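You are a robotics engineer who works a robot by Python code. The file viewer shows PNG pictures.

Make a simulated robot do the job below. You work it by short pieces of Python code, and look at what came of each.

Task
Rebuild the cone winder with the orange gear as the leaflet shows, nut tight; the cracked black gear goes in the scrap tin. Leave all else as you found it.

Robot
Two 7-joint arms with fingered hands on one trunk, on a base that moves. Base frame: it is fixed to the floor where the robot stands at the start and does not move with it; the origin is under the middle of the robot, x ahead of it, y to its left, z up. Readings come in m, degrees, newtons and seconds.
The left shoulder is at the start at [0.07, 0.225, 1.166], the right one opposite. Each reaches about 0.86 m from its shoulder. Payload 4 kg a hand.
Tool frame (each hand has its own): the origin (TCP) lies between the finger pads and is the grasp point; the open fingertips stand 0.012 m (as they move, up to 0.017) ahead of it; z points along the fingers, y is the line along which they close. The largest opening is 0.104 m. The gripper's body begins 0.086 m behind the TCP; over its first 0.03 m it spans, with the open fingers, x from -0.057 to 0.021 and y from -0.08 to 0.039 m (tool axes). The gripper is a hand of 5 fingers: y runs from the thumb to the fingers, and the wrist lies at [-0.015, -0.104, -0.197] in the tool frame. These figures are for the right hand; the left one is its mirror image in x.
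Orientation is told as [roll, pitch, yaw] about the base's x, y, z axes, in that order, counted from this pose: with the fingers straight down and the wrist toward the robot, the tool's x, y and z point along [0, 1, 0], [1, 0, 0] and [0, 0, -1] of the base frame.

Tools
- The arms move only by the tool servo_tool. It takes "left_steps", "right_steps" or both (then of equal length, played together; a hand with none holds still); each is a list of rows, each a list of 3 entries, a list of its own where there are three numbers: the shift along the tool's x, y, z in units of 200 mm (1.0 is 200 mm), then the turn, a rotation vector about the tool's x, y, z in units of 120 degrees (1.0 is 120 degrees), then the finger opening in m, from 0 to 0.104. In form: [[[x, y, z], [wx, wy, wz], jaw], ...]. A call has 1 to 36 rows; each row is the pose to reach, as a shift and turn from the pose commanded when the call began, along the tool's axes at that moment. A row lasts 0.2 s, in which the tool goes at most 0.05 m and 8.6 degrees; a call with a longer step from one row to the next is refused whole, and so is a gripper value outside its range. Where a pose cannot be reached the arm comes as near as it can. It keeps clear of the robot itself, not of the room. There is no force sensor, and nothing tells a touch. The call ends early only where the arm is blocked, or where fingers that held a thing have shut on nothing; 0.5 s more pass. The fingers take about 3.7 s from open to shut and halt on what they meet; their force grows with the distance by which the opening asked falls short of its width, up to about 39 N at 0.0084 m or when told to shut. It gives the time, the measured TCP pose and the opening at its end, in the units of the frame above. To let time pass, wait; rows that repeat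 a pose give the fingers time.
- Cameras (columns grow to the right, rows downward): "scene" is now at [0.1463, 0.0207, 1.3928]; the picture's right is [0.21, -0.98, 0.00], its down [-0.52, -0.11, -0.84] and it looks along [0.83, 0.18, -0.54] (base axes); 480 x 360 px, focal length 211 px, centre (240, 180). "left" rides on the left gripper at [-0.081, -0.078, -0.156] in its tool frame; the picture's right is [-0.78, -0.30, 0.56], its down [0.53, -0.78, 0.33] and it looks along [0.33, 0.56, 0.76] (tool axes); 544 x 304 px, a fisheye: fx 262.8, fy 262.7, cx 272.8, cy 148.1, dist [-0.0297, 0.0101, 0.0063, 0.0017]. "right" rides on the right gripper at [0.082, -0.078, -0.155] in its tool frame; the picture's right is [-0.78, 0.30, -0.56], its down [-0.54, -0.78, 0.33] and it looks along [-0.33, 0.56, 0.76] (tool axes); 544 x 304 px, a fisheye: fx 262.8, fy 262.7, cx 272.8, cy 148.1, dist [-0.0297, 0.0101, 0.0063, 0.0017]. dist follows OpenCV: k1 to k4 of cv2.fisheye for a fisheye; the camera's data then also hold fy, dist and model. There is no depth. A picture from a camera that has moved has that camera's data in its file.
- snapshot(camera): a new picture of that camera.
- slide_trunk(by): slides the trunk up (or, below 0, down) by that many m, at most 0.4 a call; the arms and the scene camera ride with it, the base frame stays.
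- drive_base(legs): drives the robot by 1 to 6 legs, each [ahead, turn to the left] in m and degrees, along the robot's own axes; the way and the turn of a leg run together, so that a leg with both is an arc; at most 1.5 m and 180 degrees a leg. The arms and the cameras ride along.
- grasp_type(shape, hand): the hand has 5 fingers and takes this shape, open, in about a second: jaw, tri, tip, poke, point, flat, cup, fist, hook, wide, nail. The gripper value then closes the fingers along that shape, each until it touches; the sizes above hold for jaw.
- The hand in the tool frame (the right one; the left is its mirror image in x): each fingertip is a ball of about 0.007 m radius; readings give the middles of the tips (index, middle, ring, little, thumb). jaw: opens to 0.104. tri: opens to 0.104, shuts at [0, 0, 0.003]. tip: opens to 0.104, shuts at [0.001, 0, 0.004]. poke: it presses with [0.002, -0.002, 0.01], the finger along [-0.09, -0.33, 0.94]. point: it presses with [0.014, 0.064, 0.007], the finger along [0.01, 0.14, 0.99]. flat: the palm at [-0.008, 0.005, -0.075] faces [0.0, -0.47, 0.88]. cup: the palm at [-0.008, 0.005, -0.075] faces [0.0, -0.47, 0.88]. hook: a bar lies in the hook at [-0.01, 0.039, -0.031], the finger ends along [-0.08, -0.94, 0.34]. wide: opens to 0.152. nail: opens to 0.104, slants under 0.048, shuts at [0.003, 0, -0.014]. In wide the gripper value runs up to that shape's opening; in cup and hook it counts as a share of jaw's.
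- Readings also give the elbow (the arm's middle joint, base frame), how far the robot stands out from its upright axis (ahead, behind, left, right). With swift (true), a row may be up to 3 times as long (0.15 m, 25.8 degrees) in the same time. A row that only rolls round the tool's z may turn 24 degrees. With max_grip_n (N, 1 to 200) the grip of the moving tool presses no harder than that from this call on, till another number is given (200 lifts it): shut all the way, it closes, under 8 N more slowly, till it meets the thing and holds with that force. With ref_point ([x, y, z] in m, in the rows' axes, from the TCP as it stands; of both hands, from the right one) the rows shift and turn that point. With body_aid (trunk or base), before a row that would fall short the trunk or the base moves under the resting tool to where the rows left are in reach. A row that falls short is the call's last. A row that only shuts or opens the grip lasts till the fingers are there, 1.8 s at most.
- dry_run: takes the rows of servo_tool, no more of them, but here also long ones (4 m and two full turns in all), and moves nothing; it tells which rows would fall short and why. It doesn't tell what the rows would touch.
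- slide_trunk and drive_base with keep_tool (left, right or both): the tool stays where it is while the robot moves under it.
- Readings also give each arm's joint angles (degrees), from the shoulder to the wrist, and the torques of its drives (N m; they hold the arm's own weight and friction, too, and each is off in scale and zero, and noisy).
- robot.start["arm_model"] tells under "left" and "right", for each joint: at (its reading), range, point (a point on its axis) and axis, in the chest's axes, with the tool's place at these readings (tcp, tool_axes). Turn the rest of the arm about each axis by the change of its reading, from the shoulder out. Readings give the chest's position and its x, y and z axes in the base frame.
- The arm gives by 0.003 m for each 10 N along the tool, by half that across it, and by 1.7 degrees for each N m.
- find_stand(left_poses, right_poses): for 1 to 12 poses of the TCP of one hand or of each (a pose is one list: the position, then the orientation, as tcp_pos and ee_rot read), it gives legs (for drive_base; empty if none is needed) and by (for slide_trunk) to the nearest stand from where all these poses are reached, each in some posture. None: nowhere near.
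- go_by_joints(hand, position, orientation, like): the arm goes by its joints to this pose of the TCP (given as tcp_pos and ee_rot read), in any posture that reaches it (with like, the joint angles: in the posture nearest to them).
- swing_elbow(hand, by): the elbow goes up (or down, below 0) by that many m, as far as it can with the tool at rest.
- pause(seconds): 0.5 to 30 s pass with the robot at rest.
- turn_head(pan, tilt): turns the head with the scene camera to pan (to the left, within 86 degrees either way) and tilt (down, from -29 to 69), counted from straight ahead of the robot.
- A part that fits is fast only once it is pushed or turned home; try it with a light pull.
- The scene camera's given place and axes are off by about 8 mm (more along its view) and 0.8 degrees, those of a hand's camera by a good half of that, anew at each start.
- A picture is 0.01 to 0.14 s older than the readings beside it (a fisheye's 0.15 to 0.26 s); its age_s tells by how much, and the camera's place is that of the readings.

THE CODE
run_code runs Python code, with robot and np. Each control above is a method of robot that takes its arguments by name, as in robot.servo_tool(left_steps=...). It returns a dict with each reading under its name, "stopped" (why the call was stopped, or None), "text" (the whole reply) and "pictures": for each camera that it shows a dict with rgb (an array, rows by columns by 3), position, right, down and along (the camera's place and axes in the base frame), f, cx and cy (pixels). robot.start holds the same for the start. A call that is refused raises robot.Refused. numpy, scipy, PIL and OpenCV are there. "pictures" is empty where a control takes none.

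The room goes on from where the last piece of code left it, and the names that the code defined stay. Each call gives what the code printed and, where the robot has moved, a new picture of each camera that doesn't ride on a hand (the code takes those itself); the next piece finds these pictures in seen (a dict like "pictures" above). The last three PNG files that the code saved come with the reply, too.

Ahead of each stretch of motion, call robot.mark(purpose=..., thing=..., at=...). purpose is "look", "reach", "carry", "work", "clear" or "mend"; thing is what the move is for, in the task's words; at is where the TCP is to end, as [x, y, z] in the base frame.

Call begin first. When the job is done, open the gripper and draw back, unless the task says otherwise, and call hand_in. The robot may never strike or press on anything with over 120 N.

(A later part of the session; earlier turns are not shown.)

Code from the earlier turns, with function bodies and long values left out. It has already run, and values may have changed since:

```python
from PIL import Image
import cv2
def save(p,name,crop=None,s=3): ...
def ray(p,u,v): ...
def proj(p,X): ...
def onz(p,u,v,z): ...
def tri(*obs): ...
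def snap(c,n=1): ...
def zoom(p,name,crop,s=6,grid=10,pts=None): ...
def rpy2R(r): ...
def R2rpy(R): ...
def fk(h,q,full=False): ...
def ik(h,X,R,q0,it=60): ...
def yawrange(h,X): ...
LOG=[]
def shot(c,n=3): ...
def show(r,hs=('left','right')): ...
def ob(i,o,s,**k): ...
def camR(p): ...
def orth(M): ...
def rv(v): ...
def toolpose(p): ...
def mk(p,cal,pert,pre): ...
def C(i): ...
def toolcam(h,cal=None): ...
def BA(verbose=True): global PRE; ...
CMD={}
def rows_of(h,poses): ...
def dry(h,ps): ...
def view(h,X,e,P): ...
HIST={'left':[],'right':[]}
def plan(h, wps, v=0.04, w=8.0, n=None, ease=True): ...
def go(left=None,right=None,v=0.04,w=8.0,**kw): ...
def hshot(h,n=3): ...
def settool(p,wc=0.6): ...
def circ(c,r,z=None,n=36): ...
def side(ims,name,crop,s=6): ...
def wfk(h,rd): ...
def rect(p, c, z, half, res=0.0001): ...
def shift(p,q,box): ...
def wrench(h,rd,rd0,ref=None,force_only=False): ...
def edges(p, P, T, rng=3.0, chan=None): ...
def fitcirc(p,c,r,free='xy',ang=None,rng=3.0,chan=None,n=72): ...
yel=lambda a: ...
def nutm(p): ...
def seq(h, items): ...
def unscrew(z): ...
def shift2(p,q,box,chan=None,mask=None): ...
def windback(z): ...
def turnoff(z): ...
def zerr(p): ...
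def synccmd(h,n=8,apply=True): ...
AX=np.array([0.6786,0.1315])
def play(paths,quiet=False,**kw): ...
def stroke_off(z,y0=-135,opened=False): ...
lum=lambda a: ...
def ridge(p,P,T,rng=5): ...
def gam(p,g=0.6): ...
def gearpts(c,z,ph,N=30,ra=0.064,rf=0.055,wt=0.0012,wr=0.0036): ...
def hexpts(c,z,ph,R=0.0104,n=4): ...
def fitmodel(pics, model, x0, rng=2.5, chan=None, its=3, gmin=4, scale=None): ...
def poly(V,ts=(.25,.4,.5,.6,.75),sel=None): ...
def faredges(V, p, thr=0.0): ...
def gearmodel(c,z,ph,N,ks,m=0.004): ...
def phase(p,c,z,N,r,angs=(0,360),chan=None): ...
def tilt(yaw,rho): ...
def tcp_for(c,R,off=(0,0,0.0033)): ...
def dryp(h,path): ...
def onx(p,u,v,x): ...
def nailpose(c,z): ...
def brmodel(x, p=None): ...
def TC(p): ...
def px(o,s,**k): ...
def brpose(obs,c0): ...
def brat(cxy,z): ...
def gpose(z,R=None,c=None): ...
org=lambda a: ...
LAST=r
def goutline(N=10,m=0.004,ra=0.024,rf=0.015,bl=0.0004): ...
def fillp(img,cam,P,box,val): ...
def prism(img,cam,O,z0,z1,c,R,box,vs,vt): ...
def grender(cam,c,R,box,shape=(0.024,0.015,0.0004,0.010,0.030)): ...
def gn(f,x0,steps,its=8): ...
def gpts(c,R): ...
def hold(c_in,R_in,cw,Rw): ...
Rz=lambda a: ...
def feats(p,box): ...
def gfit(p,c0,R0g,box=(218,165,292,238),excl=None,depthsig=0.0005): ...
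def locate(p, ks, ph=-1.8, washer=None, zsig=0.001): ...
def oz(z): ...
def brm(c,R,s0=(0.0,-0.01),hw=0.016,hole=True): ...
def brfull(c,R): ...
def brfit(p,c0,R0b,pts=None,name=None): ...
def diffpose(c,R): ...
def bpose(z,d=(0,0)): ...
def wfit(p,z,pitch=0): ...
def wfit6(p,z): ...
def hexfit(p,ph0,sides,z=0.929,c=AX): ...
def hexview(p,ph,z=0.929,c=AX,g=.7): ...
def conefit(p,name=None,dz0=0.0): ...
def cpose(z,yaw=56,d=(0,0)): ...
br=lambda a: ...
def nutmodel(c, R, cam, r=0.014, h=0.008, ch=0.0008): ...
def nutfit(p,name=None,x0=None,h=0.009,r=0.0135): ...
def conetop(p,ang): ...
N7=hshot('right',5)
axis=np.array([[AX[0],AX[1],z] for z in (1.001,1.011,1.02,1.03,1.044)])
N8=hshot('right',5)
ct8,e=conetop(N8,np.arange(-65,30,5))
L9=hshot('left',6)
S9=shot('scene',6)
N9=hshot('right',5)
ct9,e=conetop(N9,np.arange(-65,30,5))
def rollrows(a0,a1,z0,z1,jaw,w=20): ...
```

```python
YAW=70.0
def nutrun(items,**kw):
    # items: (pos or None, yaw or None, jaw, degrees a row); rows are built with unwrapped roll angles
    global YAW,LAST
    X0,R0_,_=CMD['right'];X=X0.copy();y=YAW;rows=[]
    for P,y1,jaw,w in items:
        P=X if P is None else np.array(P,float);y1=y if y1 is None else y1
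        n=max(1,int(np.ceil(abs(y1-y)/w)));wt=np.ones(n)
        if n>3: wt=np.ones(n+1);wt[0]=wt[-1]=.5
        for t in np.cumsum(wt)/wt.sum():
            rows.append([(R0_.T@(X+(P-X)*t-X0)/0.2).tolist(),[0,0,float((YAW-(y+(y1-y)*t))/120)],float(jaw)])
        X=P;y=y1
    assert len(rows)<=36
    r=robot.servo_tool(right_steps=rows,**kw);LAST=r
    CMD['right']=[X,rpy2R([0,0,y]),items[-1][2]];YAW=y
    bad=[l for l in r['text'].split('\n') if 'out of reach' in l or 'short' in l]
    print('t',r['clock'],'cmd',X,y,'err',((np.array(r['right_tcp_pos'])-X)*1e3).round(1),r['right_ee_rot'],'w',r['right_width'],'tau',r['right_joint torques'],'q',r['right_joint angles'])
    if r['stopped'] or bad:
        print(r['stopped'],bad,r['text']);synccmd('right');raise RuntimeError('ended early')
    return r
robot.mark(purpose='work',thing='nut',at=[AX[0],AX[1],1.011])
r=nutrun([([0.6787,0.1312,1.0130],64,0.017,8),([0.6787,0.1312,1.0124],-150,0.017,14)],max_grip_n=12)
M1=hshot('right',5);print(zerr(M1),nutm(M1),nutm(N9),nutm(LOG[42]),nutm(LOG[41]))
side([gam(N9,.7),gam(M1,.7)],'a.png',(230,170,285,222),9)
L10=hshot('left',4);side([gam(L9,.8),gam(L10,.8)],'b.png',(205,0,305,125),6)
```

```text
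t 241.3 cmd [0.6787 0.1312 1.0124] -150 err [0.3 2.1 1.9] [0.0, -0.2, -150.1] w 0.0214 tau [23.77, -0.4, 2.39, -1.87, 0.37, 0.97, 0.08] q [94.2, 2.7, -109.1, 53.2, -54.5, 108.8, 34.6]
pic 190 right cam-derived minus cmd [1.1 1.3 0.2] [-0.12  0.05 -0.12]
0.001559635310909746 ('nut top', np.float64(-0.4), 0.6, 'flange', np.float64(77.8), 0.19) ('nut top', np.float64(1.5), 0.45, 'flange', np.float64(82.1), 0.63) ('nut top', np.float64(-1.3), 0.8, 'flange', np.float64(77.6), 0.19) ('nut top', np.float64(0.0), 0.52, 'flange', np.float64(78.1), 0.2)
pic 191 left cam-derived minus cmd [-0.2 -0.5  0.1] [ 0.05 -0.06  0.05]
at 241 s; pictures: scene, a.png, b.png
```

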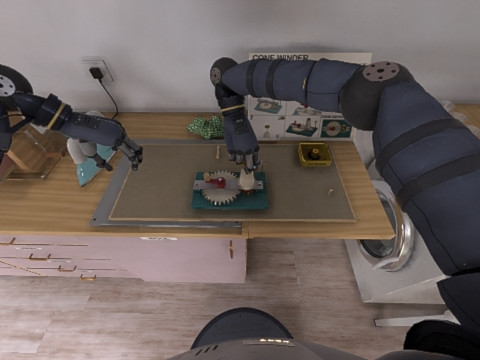

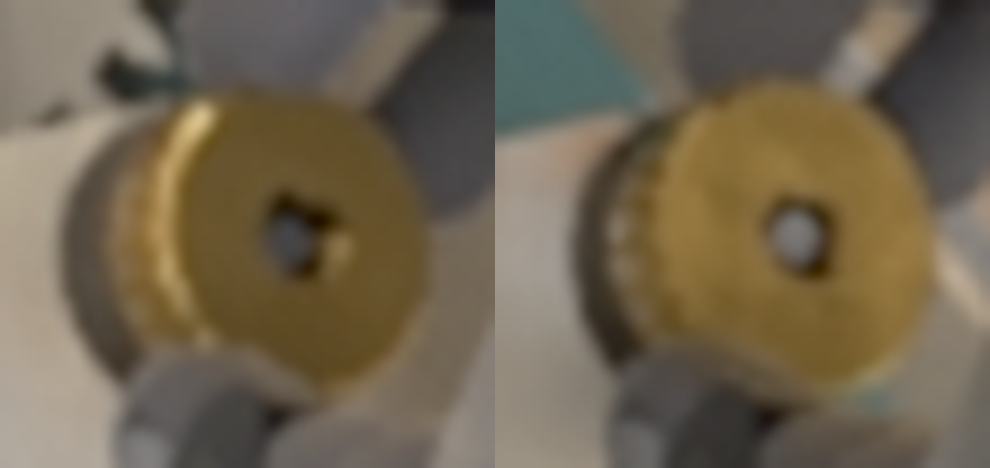

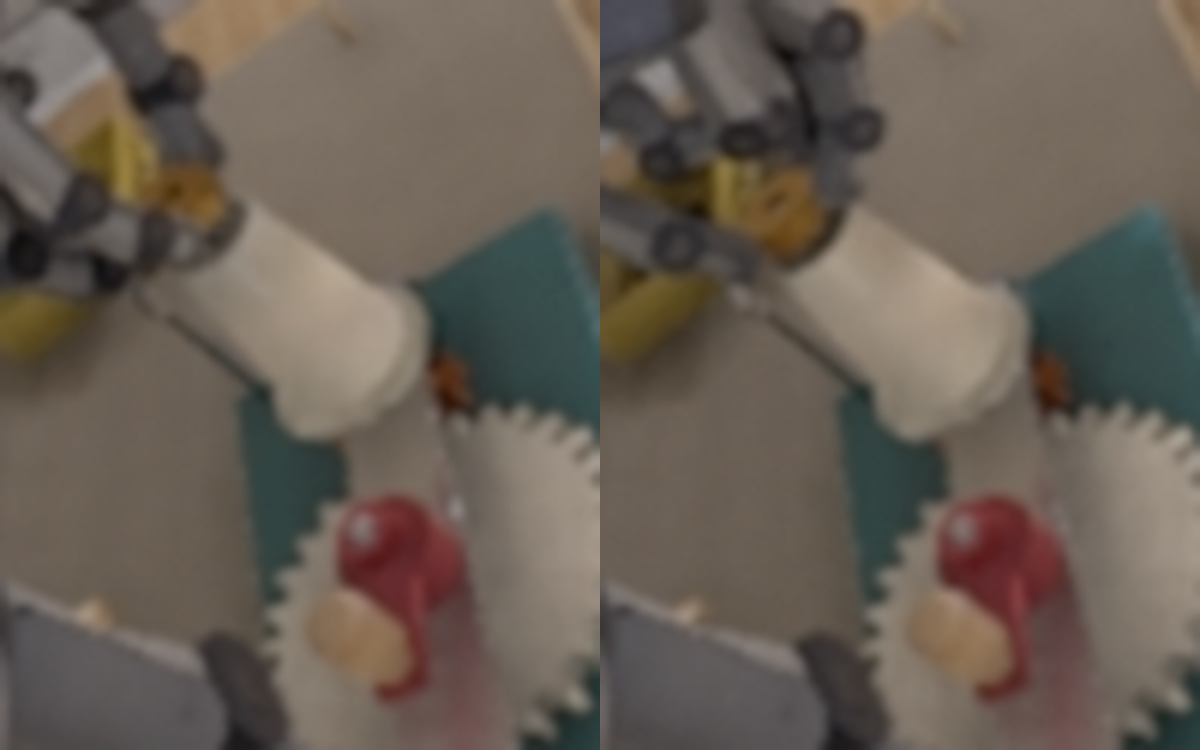

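```python
ST=[];TURNED=220
def screw(z,grip=12,to=-150,w=18,shut=0.017):
    global TURNED
    c=[0.6786,0.1313]
    nutrun([(None,None,0.038,1),([*c,z],70,0.038,22)])
    a=hshot('right',4)
    nutrun([(None,None,shut,1),([*c,z-0.0006*(70-to)/220],to,shut,w)],max_grip_n=grip)
    b=hshot('right',4);TURNED+=70-to;ST.append((a,b));print('turned',TURNED,nutm(a),nutm(b))
screw(1.0137);screw(1.0131)
side([gam(p,.7) for s in ST for p in s],'a.png',(230,170,285,222),6)
side([gam(LOG[i],.7) for i in (40,38,36,32)],'b.png',(230,170,285,222),6)
L10=hshot('left',4);side([gam(L9,.8),gam(L10,.8)],'c.png',(205,0,305,125),6)
```

```text
t 245.0 cmd [0.6786 0.1313 1.0137] 70 err [ 0.5  1.  -1.2] [0.0, 0.0, 70.0] w 0.0387 tau [21.85, -2.15, 3.79, -2.97, -0.61, -0.59, 0.12] q [117.0, 28.9, -133.3, 107.5, -89.2, 20.8, -157.5]
pic 192 right cam-derived minus cmd [ 1.  -0.3 -0.9] [-0.14 -0.04  0.17]
t 249.1 cmd [0.6786 0.1313 1.0131] -150 err [ 0.9  0.6 -0.3] [0.0, -0.1, -150.1] w 0.0192 tau [26.23, 0.58, 2.74, -2.44, -0.11, 1.08, 0.06] q [95.3, 2.6, -111.5, 53.7, -52.4, 107.4, 33.9]
pic 193 right cam-derived minus cmd [ 1.1  0.6 -1.1] [ 0.13 -0.04 -0.19]
turned 440 ('nut top', np.float64(-0.0), 0.31, 'flange', np.float64(81.9), 0.21) ('nut top', np.float64(-0.1), 0.41, 'flange', np.float64(78.7), 0.2)
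t 253.0 cmd [0.6786 0.1313 1.0131] 70 err [ 0.1 -0.1  0.1] [-0.1, 0.0, 70.0] w 0.0358 tau [22.08, -1.47, 4.15, -2.71, -0.45, -0.52, 0.03] q [112.6, 32.1, -127.1, 107.4, -92.5, 26.1, -157.6]
pic 194 right cam-derived minus cmd [ 0.3 -1.  -1.4] [-0.13 -0.02 -0.02]
t 257.5 cmd [0.6786 0.1313 1.0125] -150 err [ 0.1 -0.2 -0.7] [0.0, -0.2, -150.1] w 0.0198 tau [27.99, -0.71, 2.96, -2.0, 0.36, 1.27, 0.03] q [94.1, 3.1, -108.5, 54.0, -54.9, 108.8, 35.1]
pic 195 right cam-derived minus cmd [ 0.4  0.3 -1.2] [-0.06  0.15 -0.04]
turned 660 ('nut top', np.float64(0.9), 0.19, 'flange', np.float64(83.4), 0.3) ('nut top', np.float64(1.1), 0.11, 'flange', np.float64(80.9), 0.38)
pic 196 left cam-derived minus cmd [ 0.1 -0.6  0. ] [ 0.05 -0.04  0.05]
at 258 s; pictures: scene, a.png, b.png, c.png
```

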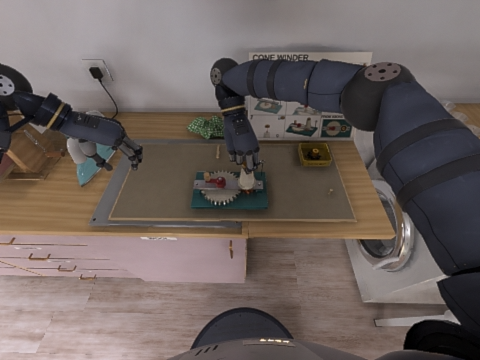

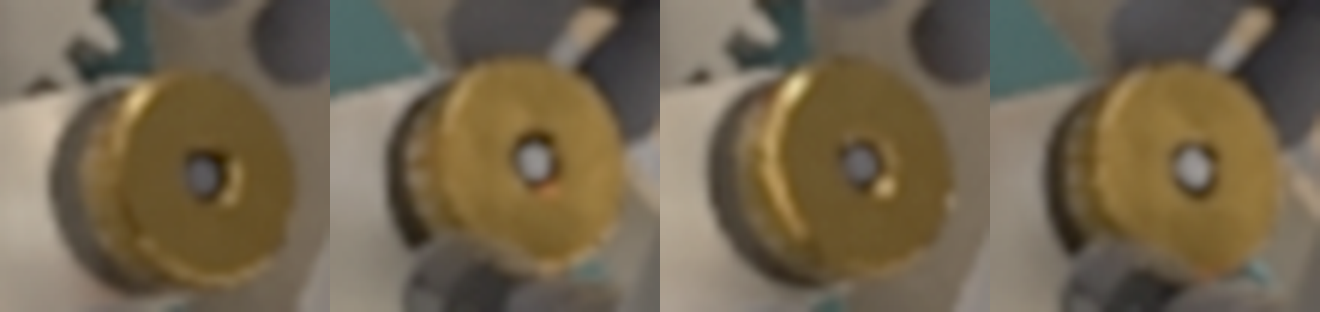

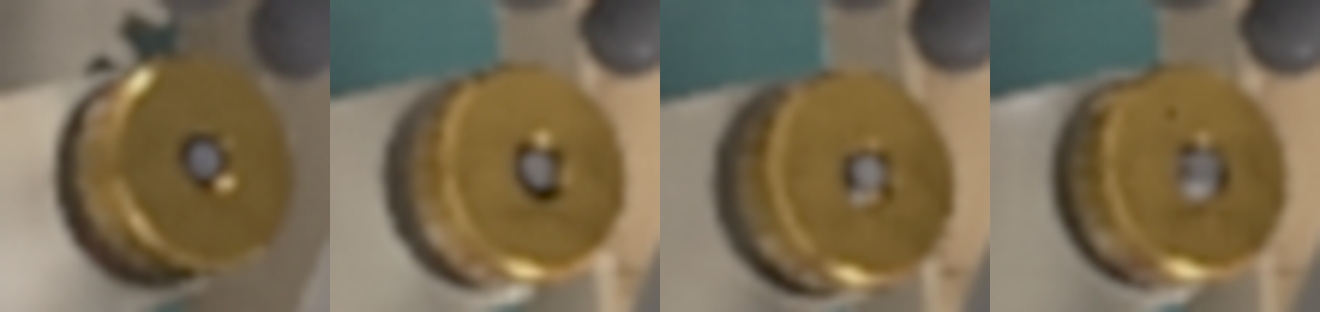

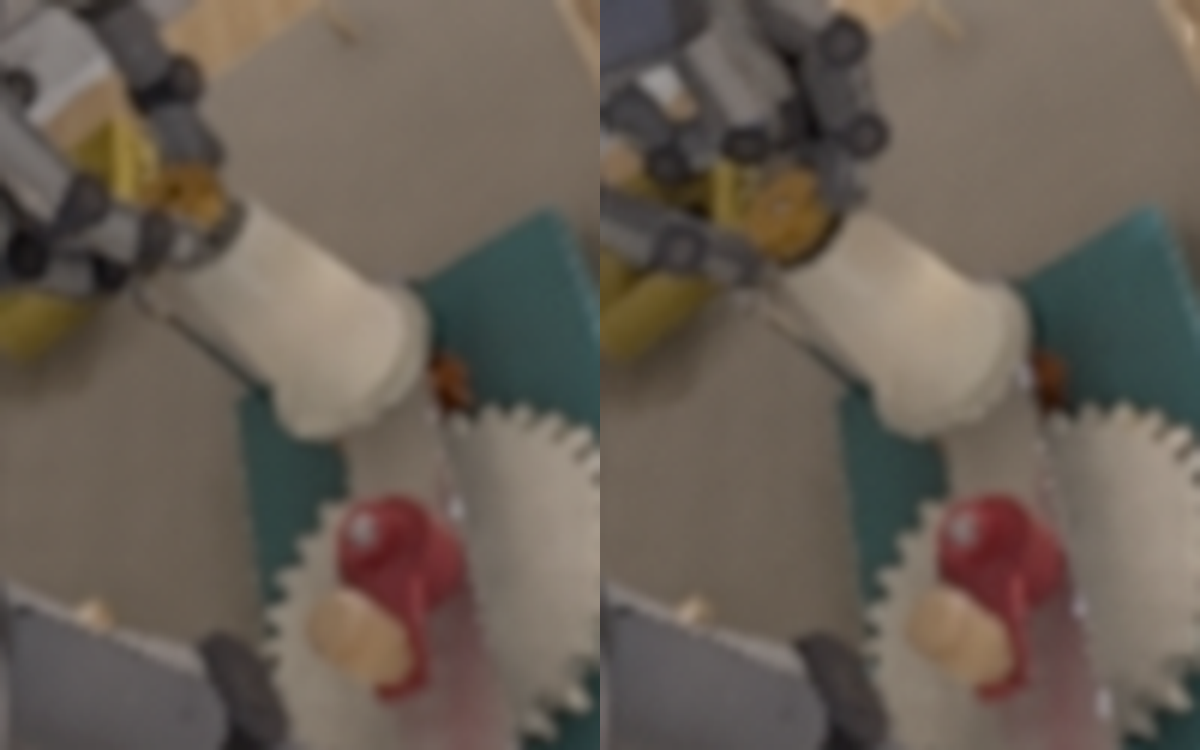

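```python
screw(1.0125);screw(1.0121);screw(1.0118)
side([gam(s[0],.7) for s in ST],'a.png',(230,170,285,222),5)
side([gam(s[1],.7) for s in ST],'b.png',(230,170,285,222),5)
L10=hshot('left',4);side([gam(L9,.8),gam(L10,.8)],'c.png',(205,0,305,125),6)
```

```text
t 262.0 cmd [0.6786 0.1313 1.0125] 70 err [1.1 1.8 1.4] [0.1, 0.1, 69.9] w 0.0378 tau [21.9, -2.18, 3.88, -2.96, -0.52, -0.56, 0.05] q [116.0, 29.5, -132.0, 107.1, -89.5, 21.9, -157.7]
pic 197 right cam-derived minus cmd [ 2.8 -0.5 -0.2] [-0.15  0.12 -0.15]
t 266.3 cmd [0.6786 0.1313 1.0119] -150 err [0.7 0.8 0.3] [0.3, -0.2, -150.1] w 0.0202 tau [26.17, 1.57, 2.3, -2.86, -0.47, 1.5, 0.21] q [94.6, 2.7, -109.9, 53.7, -53.9, 108.2, 34.8]
pic 198 right cam-derived minus cmd [ 1.5  0.9 -0.2] [-0.31 -0.13 -0.14]
turned 880 ('nut top', np.float64(2.0), 0.31, 'flange', np.float64(82.8), 0.49) ('nut top', np.float64(-0.0), 0.5, 'flange', np.float64(81.0), 0.2)
t 270.0 cmd [0.6786 0.1313 1.0121] 70 err [ 0.4  0.1 -0.4] [-0.2, -0.1, 70.2] w 0.0391 tau [21.59, -2.23, 4.16, -2.66, -0.49, -0.62, 0.07] q [112.1, 32.3, -126.7, 107.5, -93.1, 26.2, -157.6]
pic 199 right cam-derived minus cmd [ 1.4 -1.1 -0.4] [-0.1  -0.14  0.26]
t 274.6 cmd [0.6786 0.1313 1.0115] -150 err [2.  0.2 0.9] [-0.1, -0.4, -150.2] w 0.0199 tau [26.28, 0.15, 2.29, -2.37, -0.25, 1.36, 0.09] q [93.8, 3.1, -108.5, 53.5, -55.0, 108.8, 34.9]
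pic 200 right cam-derived minus cmd [ 0.8 -0.3 -0.2] [-0.1   0.2  -0.33]
turned 1100 ('nut top', np.float64(0.2), 0.3, 'flange', np.float64(79.7), 0.19) ('nut top', np.float64(0.8), 0.31, 'flange', np.float64(78.8), 0.4)
t 278.4 cmd [0.6786 0.1313 1.0118] 70 err [ 1.9 -0.2 -0.6] [-0.1, -0.2, 70.0] w 0.0383 tau [21.72, -1.29, 3.95, -3.1, -0.56, -0.56, 0.09] q [116.0, 29.6, -132.4, 107.5, -90.8, 21.3, -156.6]
pic 201 right cam-derived minus cmd [ 0.9 -0.4 -0.9] [ 0.2  -0.01  0.11]
t 282.7 cmd [0.6786 0.1313 1.0112] -150 err [ 2.1  0.3 -0.4] [0.2, 0.0, -150.4] w 0.0194 tau [26.71, 0.32, 2.54, -1.93, 0.14, 1.39, 0.08] q [94.5, 3.0, -109.9, 54.0, -53.9, 107.9, 34.8]
pic 202 right cam-derived minus cmd [ 1.7  0.9 -0. ] [-0.15 -0.03 -0.43]
turned 1320 ('nut top', np.float64(1.0), 0.29, 'flange', np.float64(79.5), 0.29) ('nut top', np.float64(1.3), 0.3, 'flange', np.float64(76.7), 0.79)
pic 203 left cam-derived minus cmd [ 0.1 -0.2 -0. ] [ 0.04 -0.05  0.06]
at 283 s; pictures: scene, a.png, b.png, c.png
```

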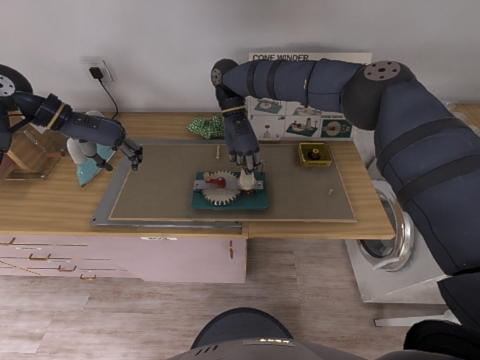

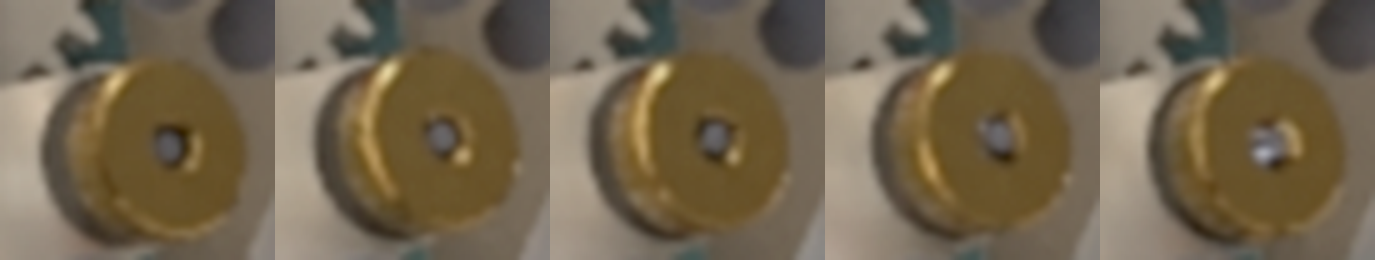

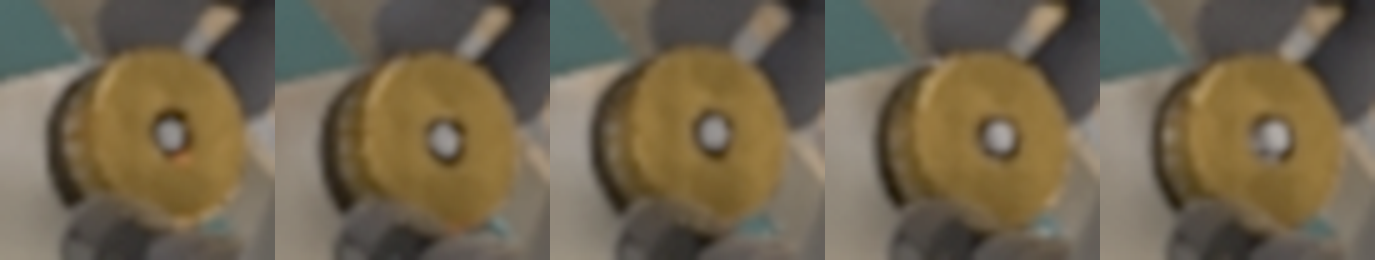

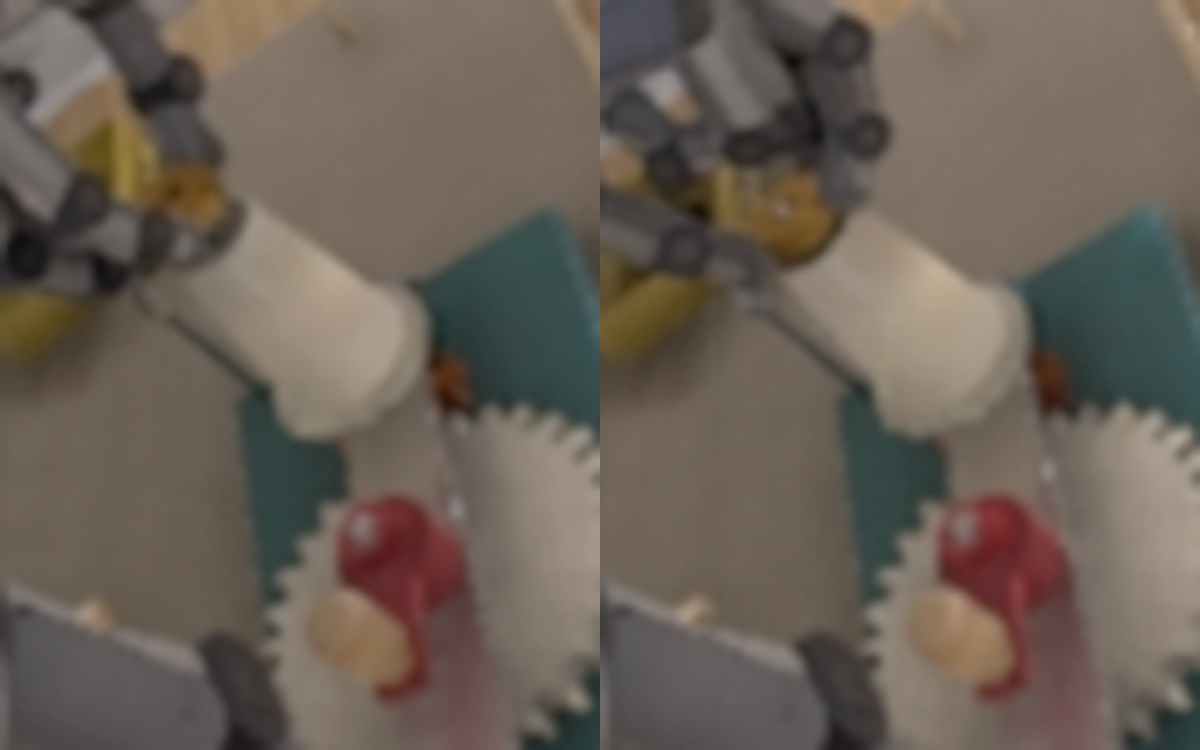

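```python
def nuttop(p):
    cam=TC(p)
    v,e=fitcirc(cam,[0,0,0.001],0.0138,'xy',ang=np.arange(75,230,4),chan=yel,rng=4)
    return v
def nutrect(p,res=0.0001):
    v=nuttop(p);R=p['cmd'][1];n=300;g=(np.arange(n)+.5)*res-n*res/2
    xx,yy=np.meshgrid(-g,-g,indexing='ij');W=np.stack([xx.ravel(),yy.ravel(),0*xx.ravel()],1)
    uv=proj(TC(p),v[:3]+W@R).reshape(n,n,2).astype(np.float32)
    im=cv2.remap(p['rgb'].astype(np.float32),uv[...,0],uv[...,1],cv2.INTER_CUBIC)
    L=im@[0.3,0.59,0.11];rr=np.hypot(xx,yy);m=(rr>0.0048)&(rr<0.0115)
    A=np.stack([np.ones(m.sum()),xx[m],yy[m]],1);c=np.linalg.lstsq(A,L[m],rcond=None)[0]
    D=L/(c[0]+c[1]*xx+c[2]*yy)-1
    return D,m
M5=hshot('right',12)
ps=[M1]+[s[1] for s in ST[:-1]]+[M5]
row1=np.hstack([np.clip(128+nutrect(p)[0]*1500,0,255) for p in ps])
row2=np.hstack([np.clip(128+nutrect(p)[0]*1500,0,255) for p in [s[0] for s in ST]+[ST[-1][1]]])
row3=np.hstack([np.clip(128+nutrect(LOG[i])[0]*1500,0,255) for i in (15,22,29,32,36,38)])
Image.fromarray(np.vstack([row1,row2,row3]).astype(np.uint8)).save('a.png')
```

```text
pic 204 right cam-derived minus cmd [ 1.7  0.9 -0. ] [-0.15 -0.03 -0.43]
at 283 s; pictures: a.png
```

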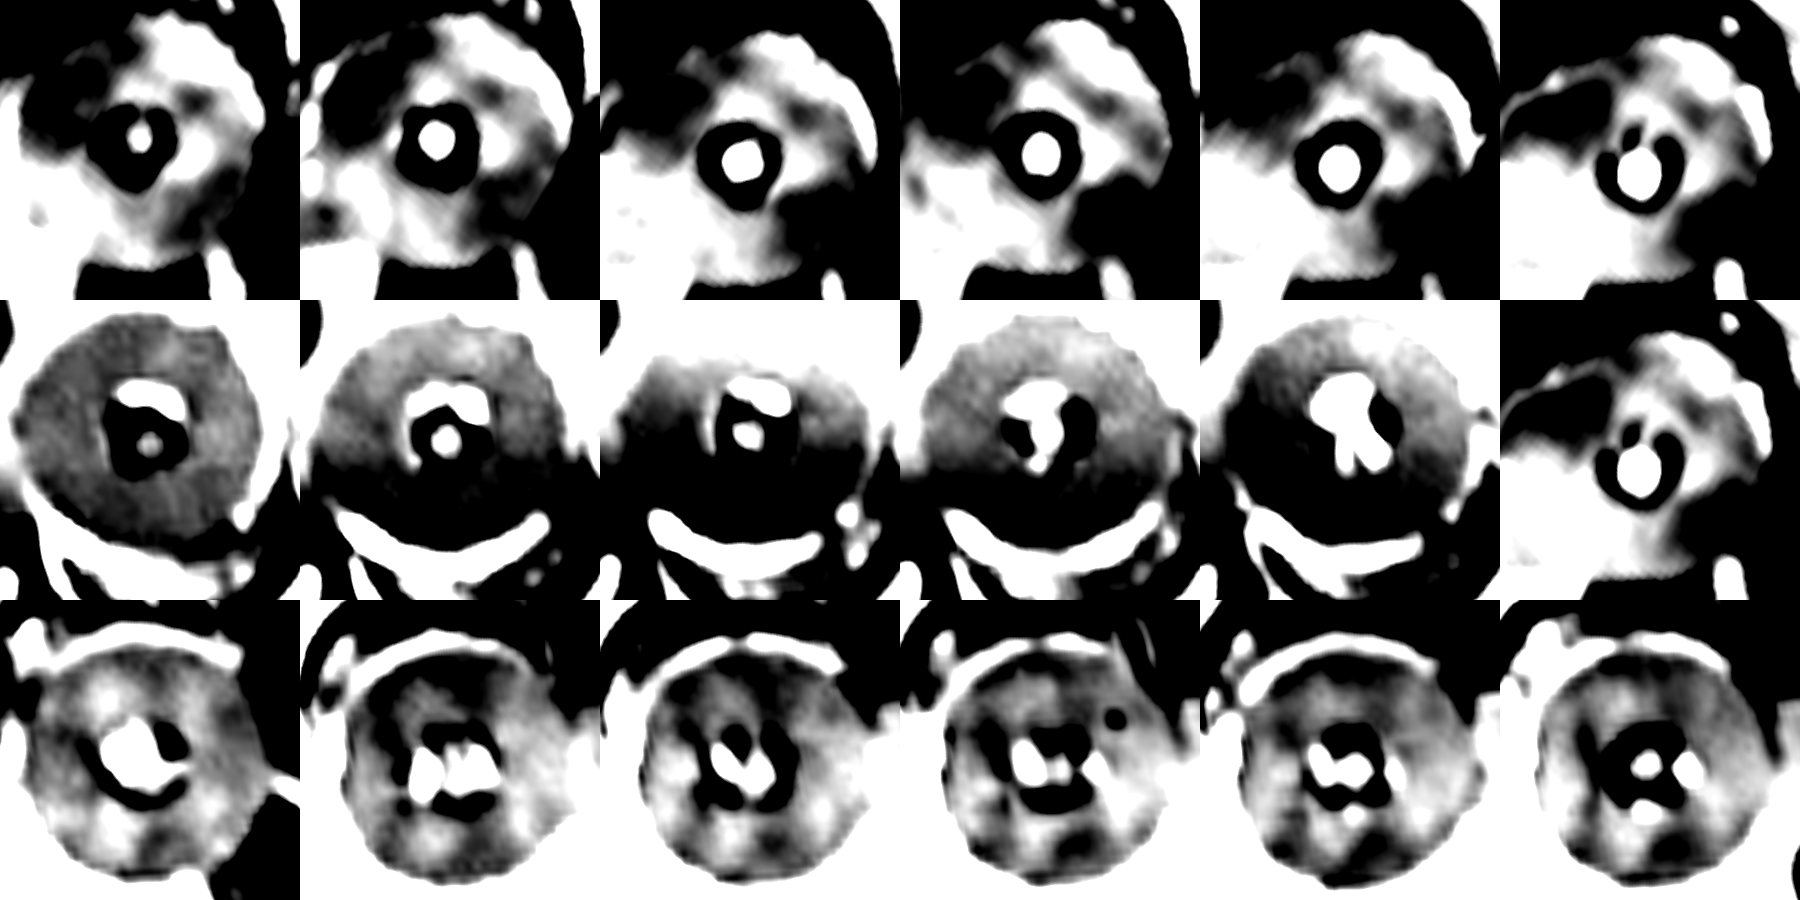

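```python
screw(1.0115,grip=16,w=15)
def tq(n=12):
    rs=[robot.snapshot(camera='left') for i in range(n)];T=np.array([r['right_joint torques'] for r in rs]);return T.mean(0).round(2),T.std(0).round(2)
print(tq())
side([gam(p,.7) for p in (ST[-2][0],ST[-1][0],LOG[21],ST[-2][1],ST[-1][1])],'a.png',(230,170,285,222),5)
side([gam(LOG[i],.7) for i in (15,17,19,22,24)],'b.png',(235,168,290,220),5)
L10=hshot('left',4);side([gam(L9,.8),gam(L10,.8)],'c.png',(205,0,305,125),6)
```

```text
t 286.5 cmd [0.6786 0.1313 1.0115] 70 err [ 1.1 -1.   0.7] [-0.1, -0.1, 70.2] w 0.038 tau [21.76, -2.56, 4.34, -2.56, -0.44, -0.64, 0.02] q [111.5, 32.8, -125.9, 107.5, -93.3, 26.8, -157.9]
pic 205 right cam-derived minus cmd [ 1.1 -2.9 -0. ] [-0.   -0.15  0.19]
t 291.2 cmd [0.6786 0.1313 1.0109] -150 err [-2.4  4.6  1.2] [0.0, -0.4, -149.5] w 0.0186 tau [27.53, 4.89, 1.34, -3.32, -1.76, 2.05, 0.43] q [93.2, 2.7, -107.5, 53.5, -56.0, 109.4, 34.9]
pic 206 right cam-derived minus cmd [-1.8  4.4  1. ] [-0.17  0.37  0.38]
turned 1540 ('nut top', np.float64(2.6), 0.31, 'flange', np.float64(82.7), 0.49) ('nut top', np.float64(3.2), 0.4, 'flange', np.float64(92.5), 0.65)
Traceback (most recent call last):
  File "code140", line 4, in <module>
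    print(tq())
          ~~^^
  File "code140", line 3, in tq
    rs=[robot.snapshot(camera='left') for i in range(n)];T=np.array([r['right_joint torques'] for r in rs]);return T.mean(0).round(2),T.std(0).round(2)
                                                                     ~^^^^^^^^^^^^^^^^^^^^^^^
KeyError: 'right_joint torques'
at 291 s; pictures: scene
```

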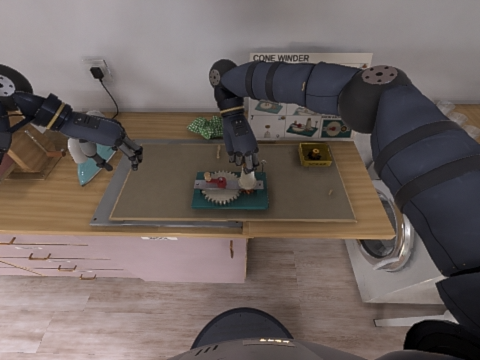

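```python
side([gam(p,.7) for p in (ST[-2][0],ST[-1][0],LOG[21],ST[-2][1],ST[-1][1])],'a.png',(225,165,290,230),4)
side([gam(LOG[i],.7) for i in (15,17,19,22,24)],'b.png',(225,165,290,230),4)
side([gam(p,.7) for p in (ST[-2][1],ST[-1][1])],'c.png',(180,140,310,260),5)
print(LAST['right_fingertips'])
```

```text
[[0.0082, 0.0171, 0.0033], [-0.009, 0.0131, 0.0016], [-0.0251, -0.0037, -0.0673], [-0.036, -0.0058, -0.0712], [-0.0054, -0.0144, 0.0013]]
at 291 s; pictures: a.png, b.png, c.png
```

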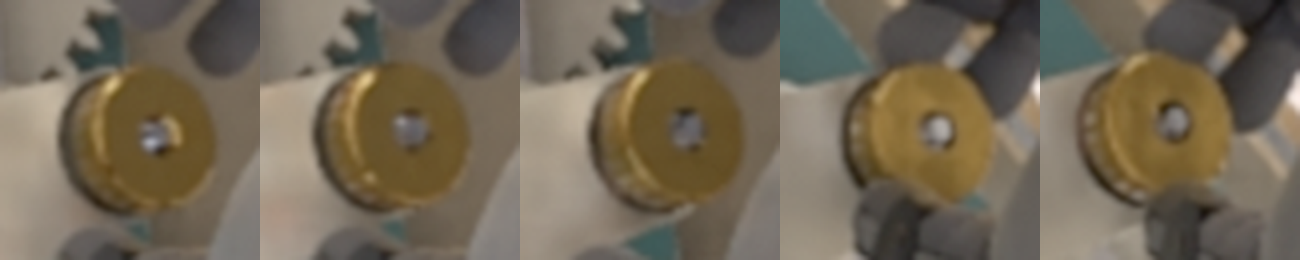

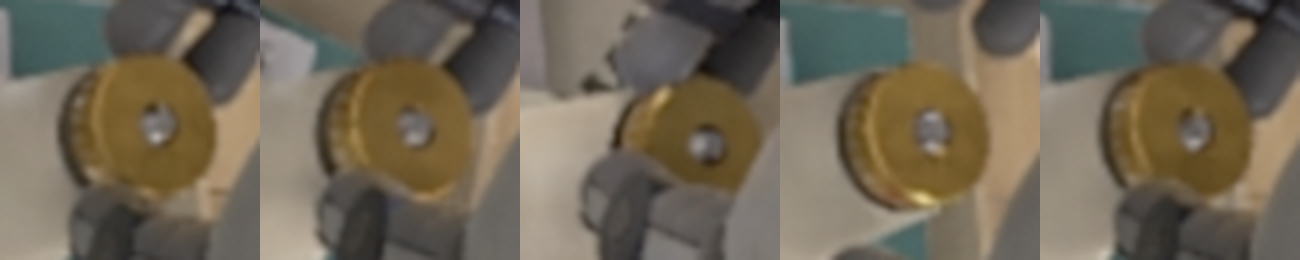

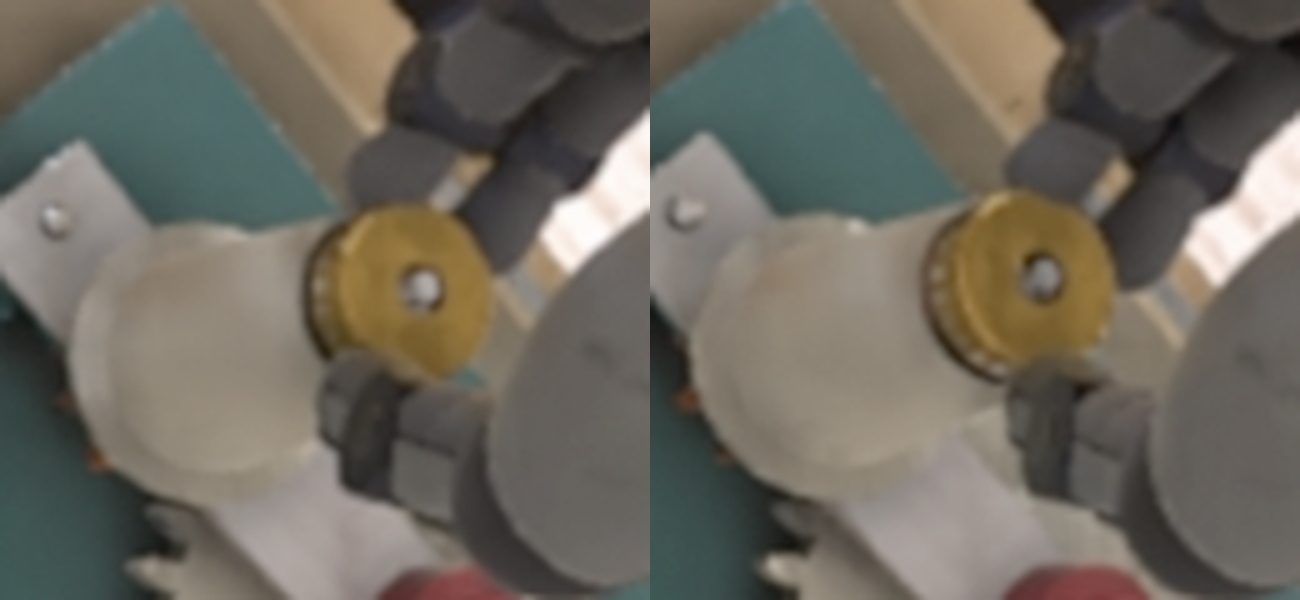

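```python
for X,R,rd in HIST['right'][:22]:
    print(rd['clock'],X.round(4),R2rpy(R).round(0)[2],'err',((np.array(rd['right_tcp_pos'])-X)*1e3).round(1),rd['right_ee_rot'],rd['right_width'],rd['right_joint torques'],rd['right_fingertips'][4])
```

```text
8.5 [0.66  0.145 1.15 ] -18.0 err [-1.2  0.1  0.7] [0.3, 0.0, -18.1] 0.1022 [21.55, -0.44, 4.05, -2.65, -1.23, 0.72, 0.05] [-0.0002, -0.0599, 0.0012]
10.4 [0.672 0.135 1.1  ] -65.0 err [-0.9 -0.5  0.7] [-0.1, 0.2, -64.8] 0.075 [23.46, 0.68, 3.34, -2.87, -0.85, 0.97, 0.02] [0.0001, -0.0448, 0.0035]
12.3 [0.678 0.131 1.045] -108.0 err [0.9 0.  0.7] [-0.1, -0.1, -107.7] 0.0489 [25.23, 0.42, 2.68, -2.83, -0.31, 0.98, 0.08] [-0.0015, -0.0326, 0.0032]
13.1 [0.6785 0.1314 1.0075] -108.0 err [-0.6  0.4  2.1] [-0.1, -0.1, -107.7] 0.0435 [26.39, 0.3, 2.72, -2.28, -0.39, 0.99, 0.09] [0.0001, -0.0285, 0.0033]
14.2 [0.6785 0.1314 1.0075] -108.0 err [-1.6  1.3 -0.4] [-0.1, -0.1, -107.6] 0.0245 [25.3, -0.27, 2.35, -2.8, -0.48, 1.3, 0.07] [0.0002, -0.0179, 0.0019]
15.7 [0.6785 0.1314 1.0076] -88.0 err [-2.1  0.7  1.2] [0.0, -0.1, -88.2] 0.02 [24.4, -0.35, 2.29, -2.54, -0.83, 0.58, 0.02] [0.0033, -0.0181, 0.0038]
18.4 [0.6785 0.1314 1.0076] 70.0 err [-5.3  2.9  2. ] [0.0, -0.2, 70.0] 0.02 [24.87, 1.35, 2.72, -5.41, -1.74, 0.88, -0.37] [0.0036, -0.0155, 0.0022]
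20.1 [0.6785 0.1314 1.0076] 70.0 err [-0.2  0.8  1.1] [-0.1, -0.1, 69.9] 0.0459 [22.41, -1.86, 3.95, -2.2, -0.58, -0.57, 0.06] [0.001, -0.0312, 0.0036]
20.8 [0.6785 0.1314 1.0105] 63.0 err [-0.6  0.1  1.1] [-0.1, 0.0, 63.0] 0.0459 [22.14, -1.07, 4.25, -1.92, -0.77, -0.36, 0.09] [0.001, -0.0312, 0.0036]
23.2 [0.6785 0.1314 1.0105] -108.0 err [-2.   0.1  0.4] [0.2, -0.2, -108.2] 0.0459 [25.79, 0.32, 2.96, -2.28, -0.46, 1.05, 0.02] [0.001, -0.0312, 0.0036]
24.3 [0.6792 0.1314 1.0105] -108.0 err [ 0.7 -0.5  1.2] [0.1, -0.3, -107.9] 0.0342 [25.21, 0.1, 2.67, -2.52, -0.37, 1.03, 0.05] [0.0008, -0.0261, 0.0028]
25.8 [0.6792 0.1314 1.0105] -108.0 err [ 0.5  0.5 -0.2] [0.1, -0.3, -107.8] 0.0206 [25.65, 0.36, 2.38, -2.24, -0.35, 1.59, 0.11] [-0.0013, -0.0187, 0.0025]
29.3 [0.6792 0.1314 1.0105] 70.0 err [ 0.4 -0.8  0.4] [0.0, 0.1, 70.2] 0.0195 [22.58, -0.86, 3.94, -3.26, -0.83, -0.6, 0.0] [0.0001, -0.0169, 0.0028]
30.0 [0.6792 0.1314 1.013 ] 70.0 err [-0.9 -0.1 -1.3] [0.1, 0.2, 70.1] 0.0195 [24.62, -1.46, 5.31, -3.0, -0.81, -1.35, 0.1] [0.0001, -0.0169, 0.0028]
33.3 [0.6792 0.1314 1.0105] -108.0 err [-1.3 -0.4  0.1] [-0.1, -0.2, -108.3] 0.0401 [25.28, -0.95, 2.74, -2.67, -0.45, 1.03, 0.02] [-0.0013, -0.0287, 0.0035]
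37.4 [0.6792 0.1314 1.0135] 70.0 err [-0.4 -0.5 -2. ] [0.2, 0.2, 70.1] 0.0197 [26.48, -0.4, 5.55, -2.7, -0.63, -0.99, 0.08] [-0.0002, -0.0174, 0.0015]
40.3 [0.6792 0.1314 1.0105] -108.0 err [-0.3 -0.8  0.9] [0.0, -0.3, -108.1] 0.0396 [25.25, -0.72, 2.99, -2.57, -0.34, 1.19, 0.04] [-0.0006, -0.029, 0.0033]
44.2 [0.6792 0.1314 1.014 ] 70.0 err [-1.   0.5 -1.1] [0.3, -0.1, 70.1] 0.0195 [24.82, -1.13, 5.37, -1.7, -0.48, -1.01, 0.15] [0.0004, -0.0182, 0.0026]
47.0 [0.6792 0.1314 1.011 ] -108.0 err [ 0.2 -1.2 -0.4] [0.2, 0.0, -108.2] 0.0393 [25.88, -0.35, 2.83, -2.15, -0.45, 0.97, 0.03] [0.0001, -0.0281, 0.0028]
51.3 [0.6792 0.1314 1.0145] 70.0 err [ 0.1 -0.9 -1.4] [0.2, 0.2, 70.0] 0.0201 [26.48, -1.05, 5.98, -2.82, -0.73, -1.29, 0.06] [0.0, -0.0181, 0.0032]
54.1 [0.6792 0.1314 1.0115] -108.0 err [0.4 1.8 1. ] [0.3, -0.2, -108.1] 0.04 [25.5, 0.45, 3.01, -2.35, -0.48, 1.03, 0.02] [0.0, -0.028, 0.0029]
58.2 [0.6792 0.1314 1.015 ] 70.0 err [-1.1  0.5 -1.8] [0.1, -0.1, 70.0] 0.0199 [24.79, -2.32, 5.69, -2.63, -0.58, -1.41, 0.14] [-0.0003, -0.0181, 0.0028]
at 291 s; pictures: none, as the robot has not moved
```

```python
def wrench(rd,rd0):
    X,R,P,A=wfk('right',rd);J=np.hstack([np.cross(A,X-P),A])
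    d=np.array(rd['right_joint torques'])-np.array(rd0['right_joint torques']);s=np.array([.6,.6,.25,.3,.15,.12,.04])
    w=np.linalg.lstsq(J/s[:,None],d/s,rcond=None)[0];return w[:3].round(1),w[3:].round(2)
print(wrench(ST[-1][1]['rd'],ST[-2][1]['rd']))
c=[0.6786,0.1313]
r0=nutrun([(None,None,0.038,1),([*c,1.0105],-108,0.038,15)])
T0=hshot('right',6)
r1=nutrun([(None,None,0.014,1)],max_grip_n=28)
r2=nutrun([(None,-130,0.014,5)],max_grip_n=28)
T1=hshot('right',6);print(wrench(r2,r0),r1['right_fingertips'],r2['right_fingertips'])
side([gam(p,.7) for p in (LOG[15],LOG[22],T0,T1)],'a.png',(230,168,290,225),6)
side([gam(p,.7) for p in (LOG[15],LOG[22],LOG[29],T0)],'b.png',(252,186,276,210),15)
```

```text
(array([ 1.9, -9.5,  1.9]), array([ 0.84, -1.05, -0.11]))
t 293.3 cmd [0.6786 0.1313 1.0105] -108 err [ 0.  -0.1  0.2] [-0.2, 0.1, -107.6] w 0.038 tau [26.38, 0.26, 2.77, -2.56, -0.44, 0.97, 0.04] q [97.3, -0.1, -111.9, 64.1, -71.1, 110.7, 3.2]
pic 207 right cam-derived minus cmd [ 0.7 -0.9 -1.9] [0.18 0.23 0.33]
t 294.8 cmd [0.6786 0.1313 1.0105] -108 err [ 1.3  0.6 -0.6] [-0.2, -0.2, -107.8] w 0.0176 tau [24.77, -0.29, 2.69, -2.2, 0.0, 1.28, 0.09] q [97.2, -0.4, -112.0, 63.6, -71.1, 110.9, 3.2]
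t 296.7 cmd [0.6786 0.1313 1.0105] -130 err [-0.3  1.1 -0.1] [-0.2, -0.3, -129.8] w 0.0172 tau [27.55, 0.67, 2.66, -3.19, -0.87, 1.43, 0.28] q [94.8, 0.4, -109.7, 56.6, -62.8, 111.7, 19.1]
pic 208 right cam-derived minus cmd [-0.1  1.3 -0.4] [0.1  0.28 0.19]
(array([2.5, 1. , 2. ]), array([-0.6 ,  0.17, -0.06])) [[0.0084, 0.0155, 0.0023], [-0.0114, 0.0156, 0.0028], [-0.0249, -0.0067, -0.0605], [-0.0357, -0.008, -0.0657], [-0.0006, -0.0169, 0.003]] [[0.0098, 0.0145, 0.0048], [-0.0086, 0.0159, 0.0035], [-0.0252, -0.0044, -0.0654], [-0.0366, -0.0057, -0.0715], [-0.0031, -0.0174, 0.0031]]
at 297 s; pictures: scene, a.png, b.png
```

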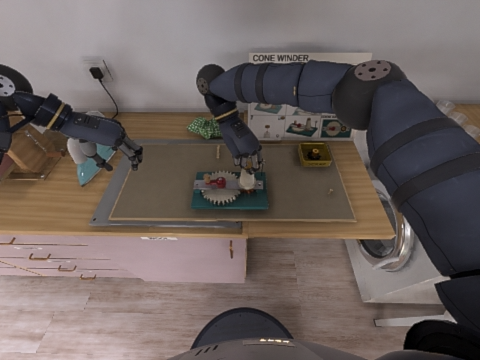

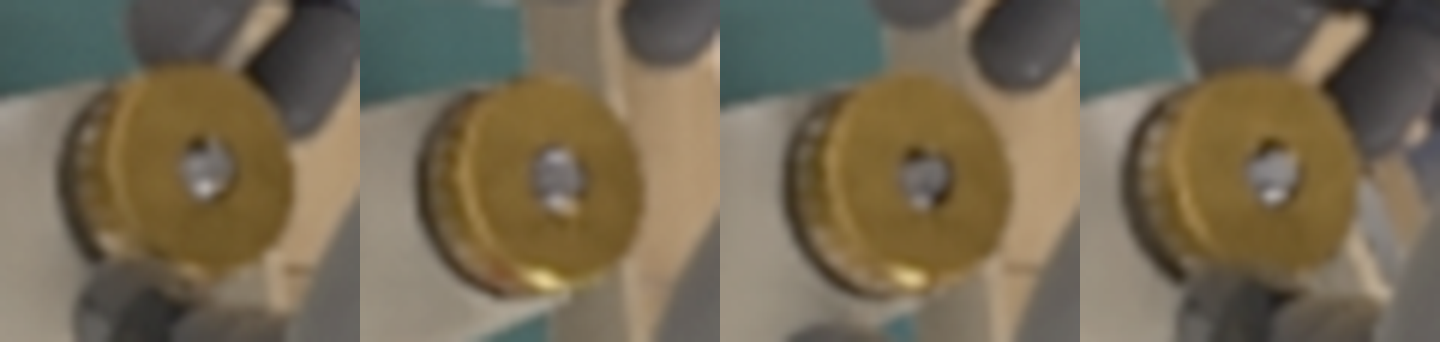

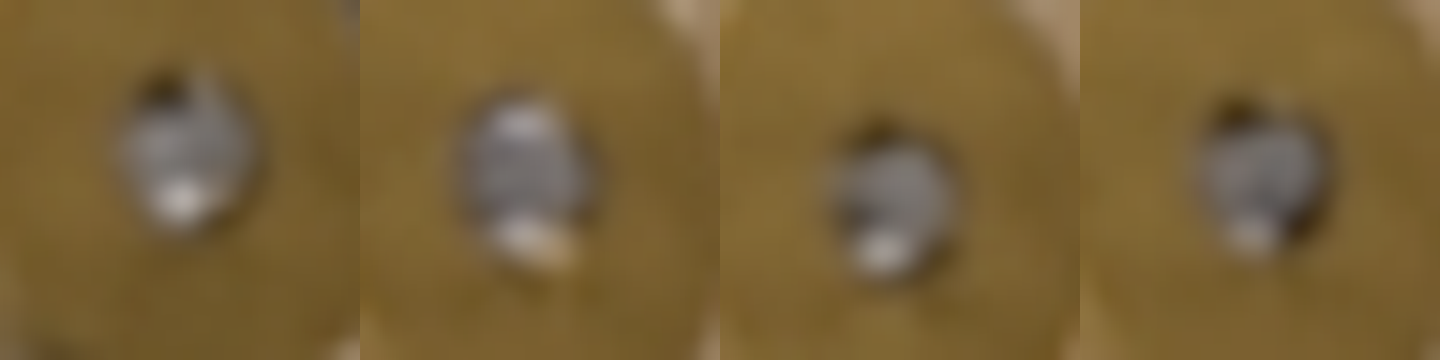

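```python
r3=nutrun([(None,-150,0.014,5)],max_grip_n=28)
T2=hshot('right',6);print(wrench(r3,ST[-2][1]['rd']),r3['right_fingertips'])
side([gam(p,.7) for p in (T0,T1,T2,ST[-1][1])],'a.png',(230,168,290,225),6)
def nutview(p):
    v=nuttop(p);R=p['cmd'][1];n=340;res=0.0001;g=(np.arange(n)+.5)*res-n*res/2
    xx,yy=np.meshgrid(-g,-g,indexing='ij');W=np.stack([xx.ravel(),yy.ravel(),0*xx.ravel()],1)
    uv=proj(TC(p),v[:3]+W@R).reshape(n,n,2).astype(np.float32)
    return cv2.remap(gam(p,.7)['rgb'],uv[...,0],uv[...,1],cv2.INTER_CUBIC)
Image.fromarray(np.vstack([np.hstack([nutview(p) for p in (ST[-1][1],T0,T1,T2)]),np.hstack([nutview(LOG[i]) for i in (15,17,22,29)])])).save('b.png')
L11=hshot('left',4);side([gam(L9,.8),gam(L11,.8)],'c.png',(205,0,305,125),6)
```

```text
t 298.3 cmd [0.6786 0.1313 1.0105] -150 err [ 1.7 -0.1  0.3] [0.2, -0.3, -149.6] w 0.0181 tau [26.77, -0.31, 3.02, -2.14, 0.25, 0.49, 0.16] q [93.3, 2.8, -107.7, 53.3, -56.3, 109.5, 34.6]
pic 209 right cam-derived minus cmd [ 1.8 -0.4 -0.7] [-0.33  0.17  0.49]
(array([ 0. ,  2.3, -1.1]), array([ 0.2 , -0.25, -0.25])) [[0.0095, 0.0148, 0.0029], [-0.0092, 0.0172, 0.0038], [-0.0252, -0.0044, -0.0654], [-0.0366, -0.0057, -0.0715], [-0.0024, -0.0172, 0.0038]]
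pic 210 left cam-derived minus cmd [0.5 0.6 0.9] [ 0.26 -0.07  0.14]
at 298 s; pictures: scene, a.png, b.png, c.png
```

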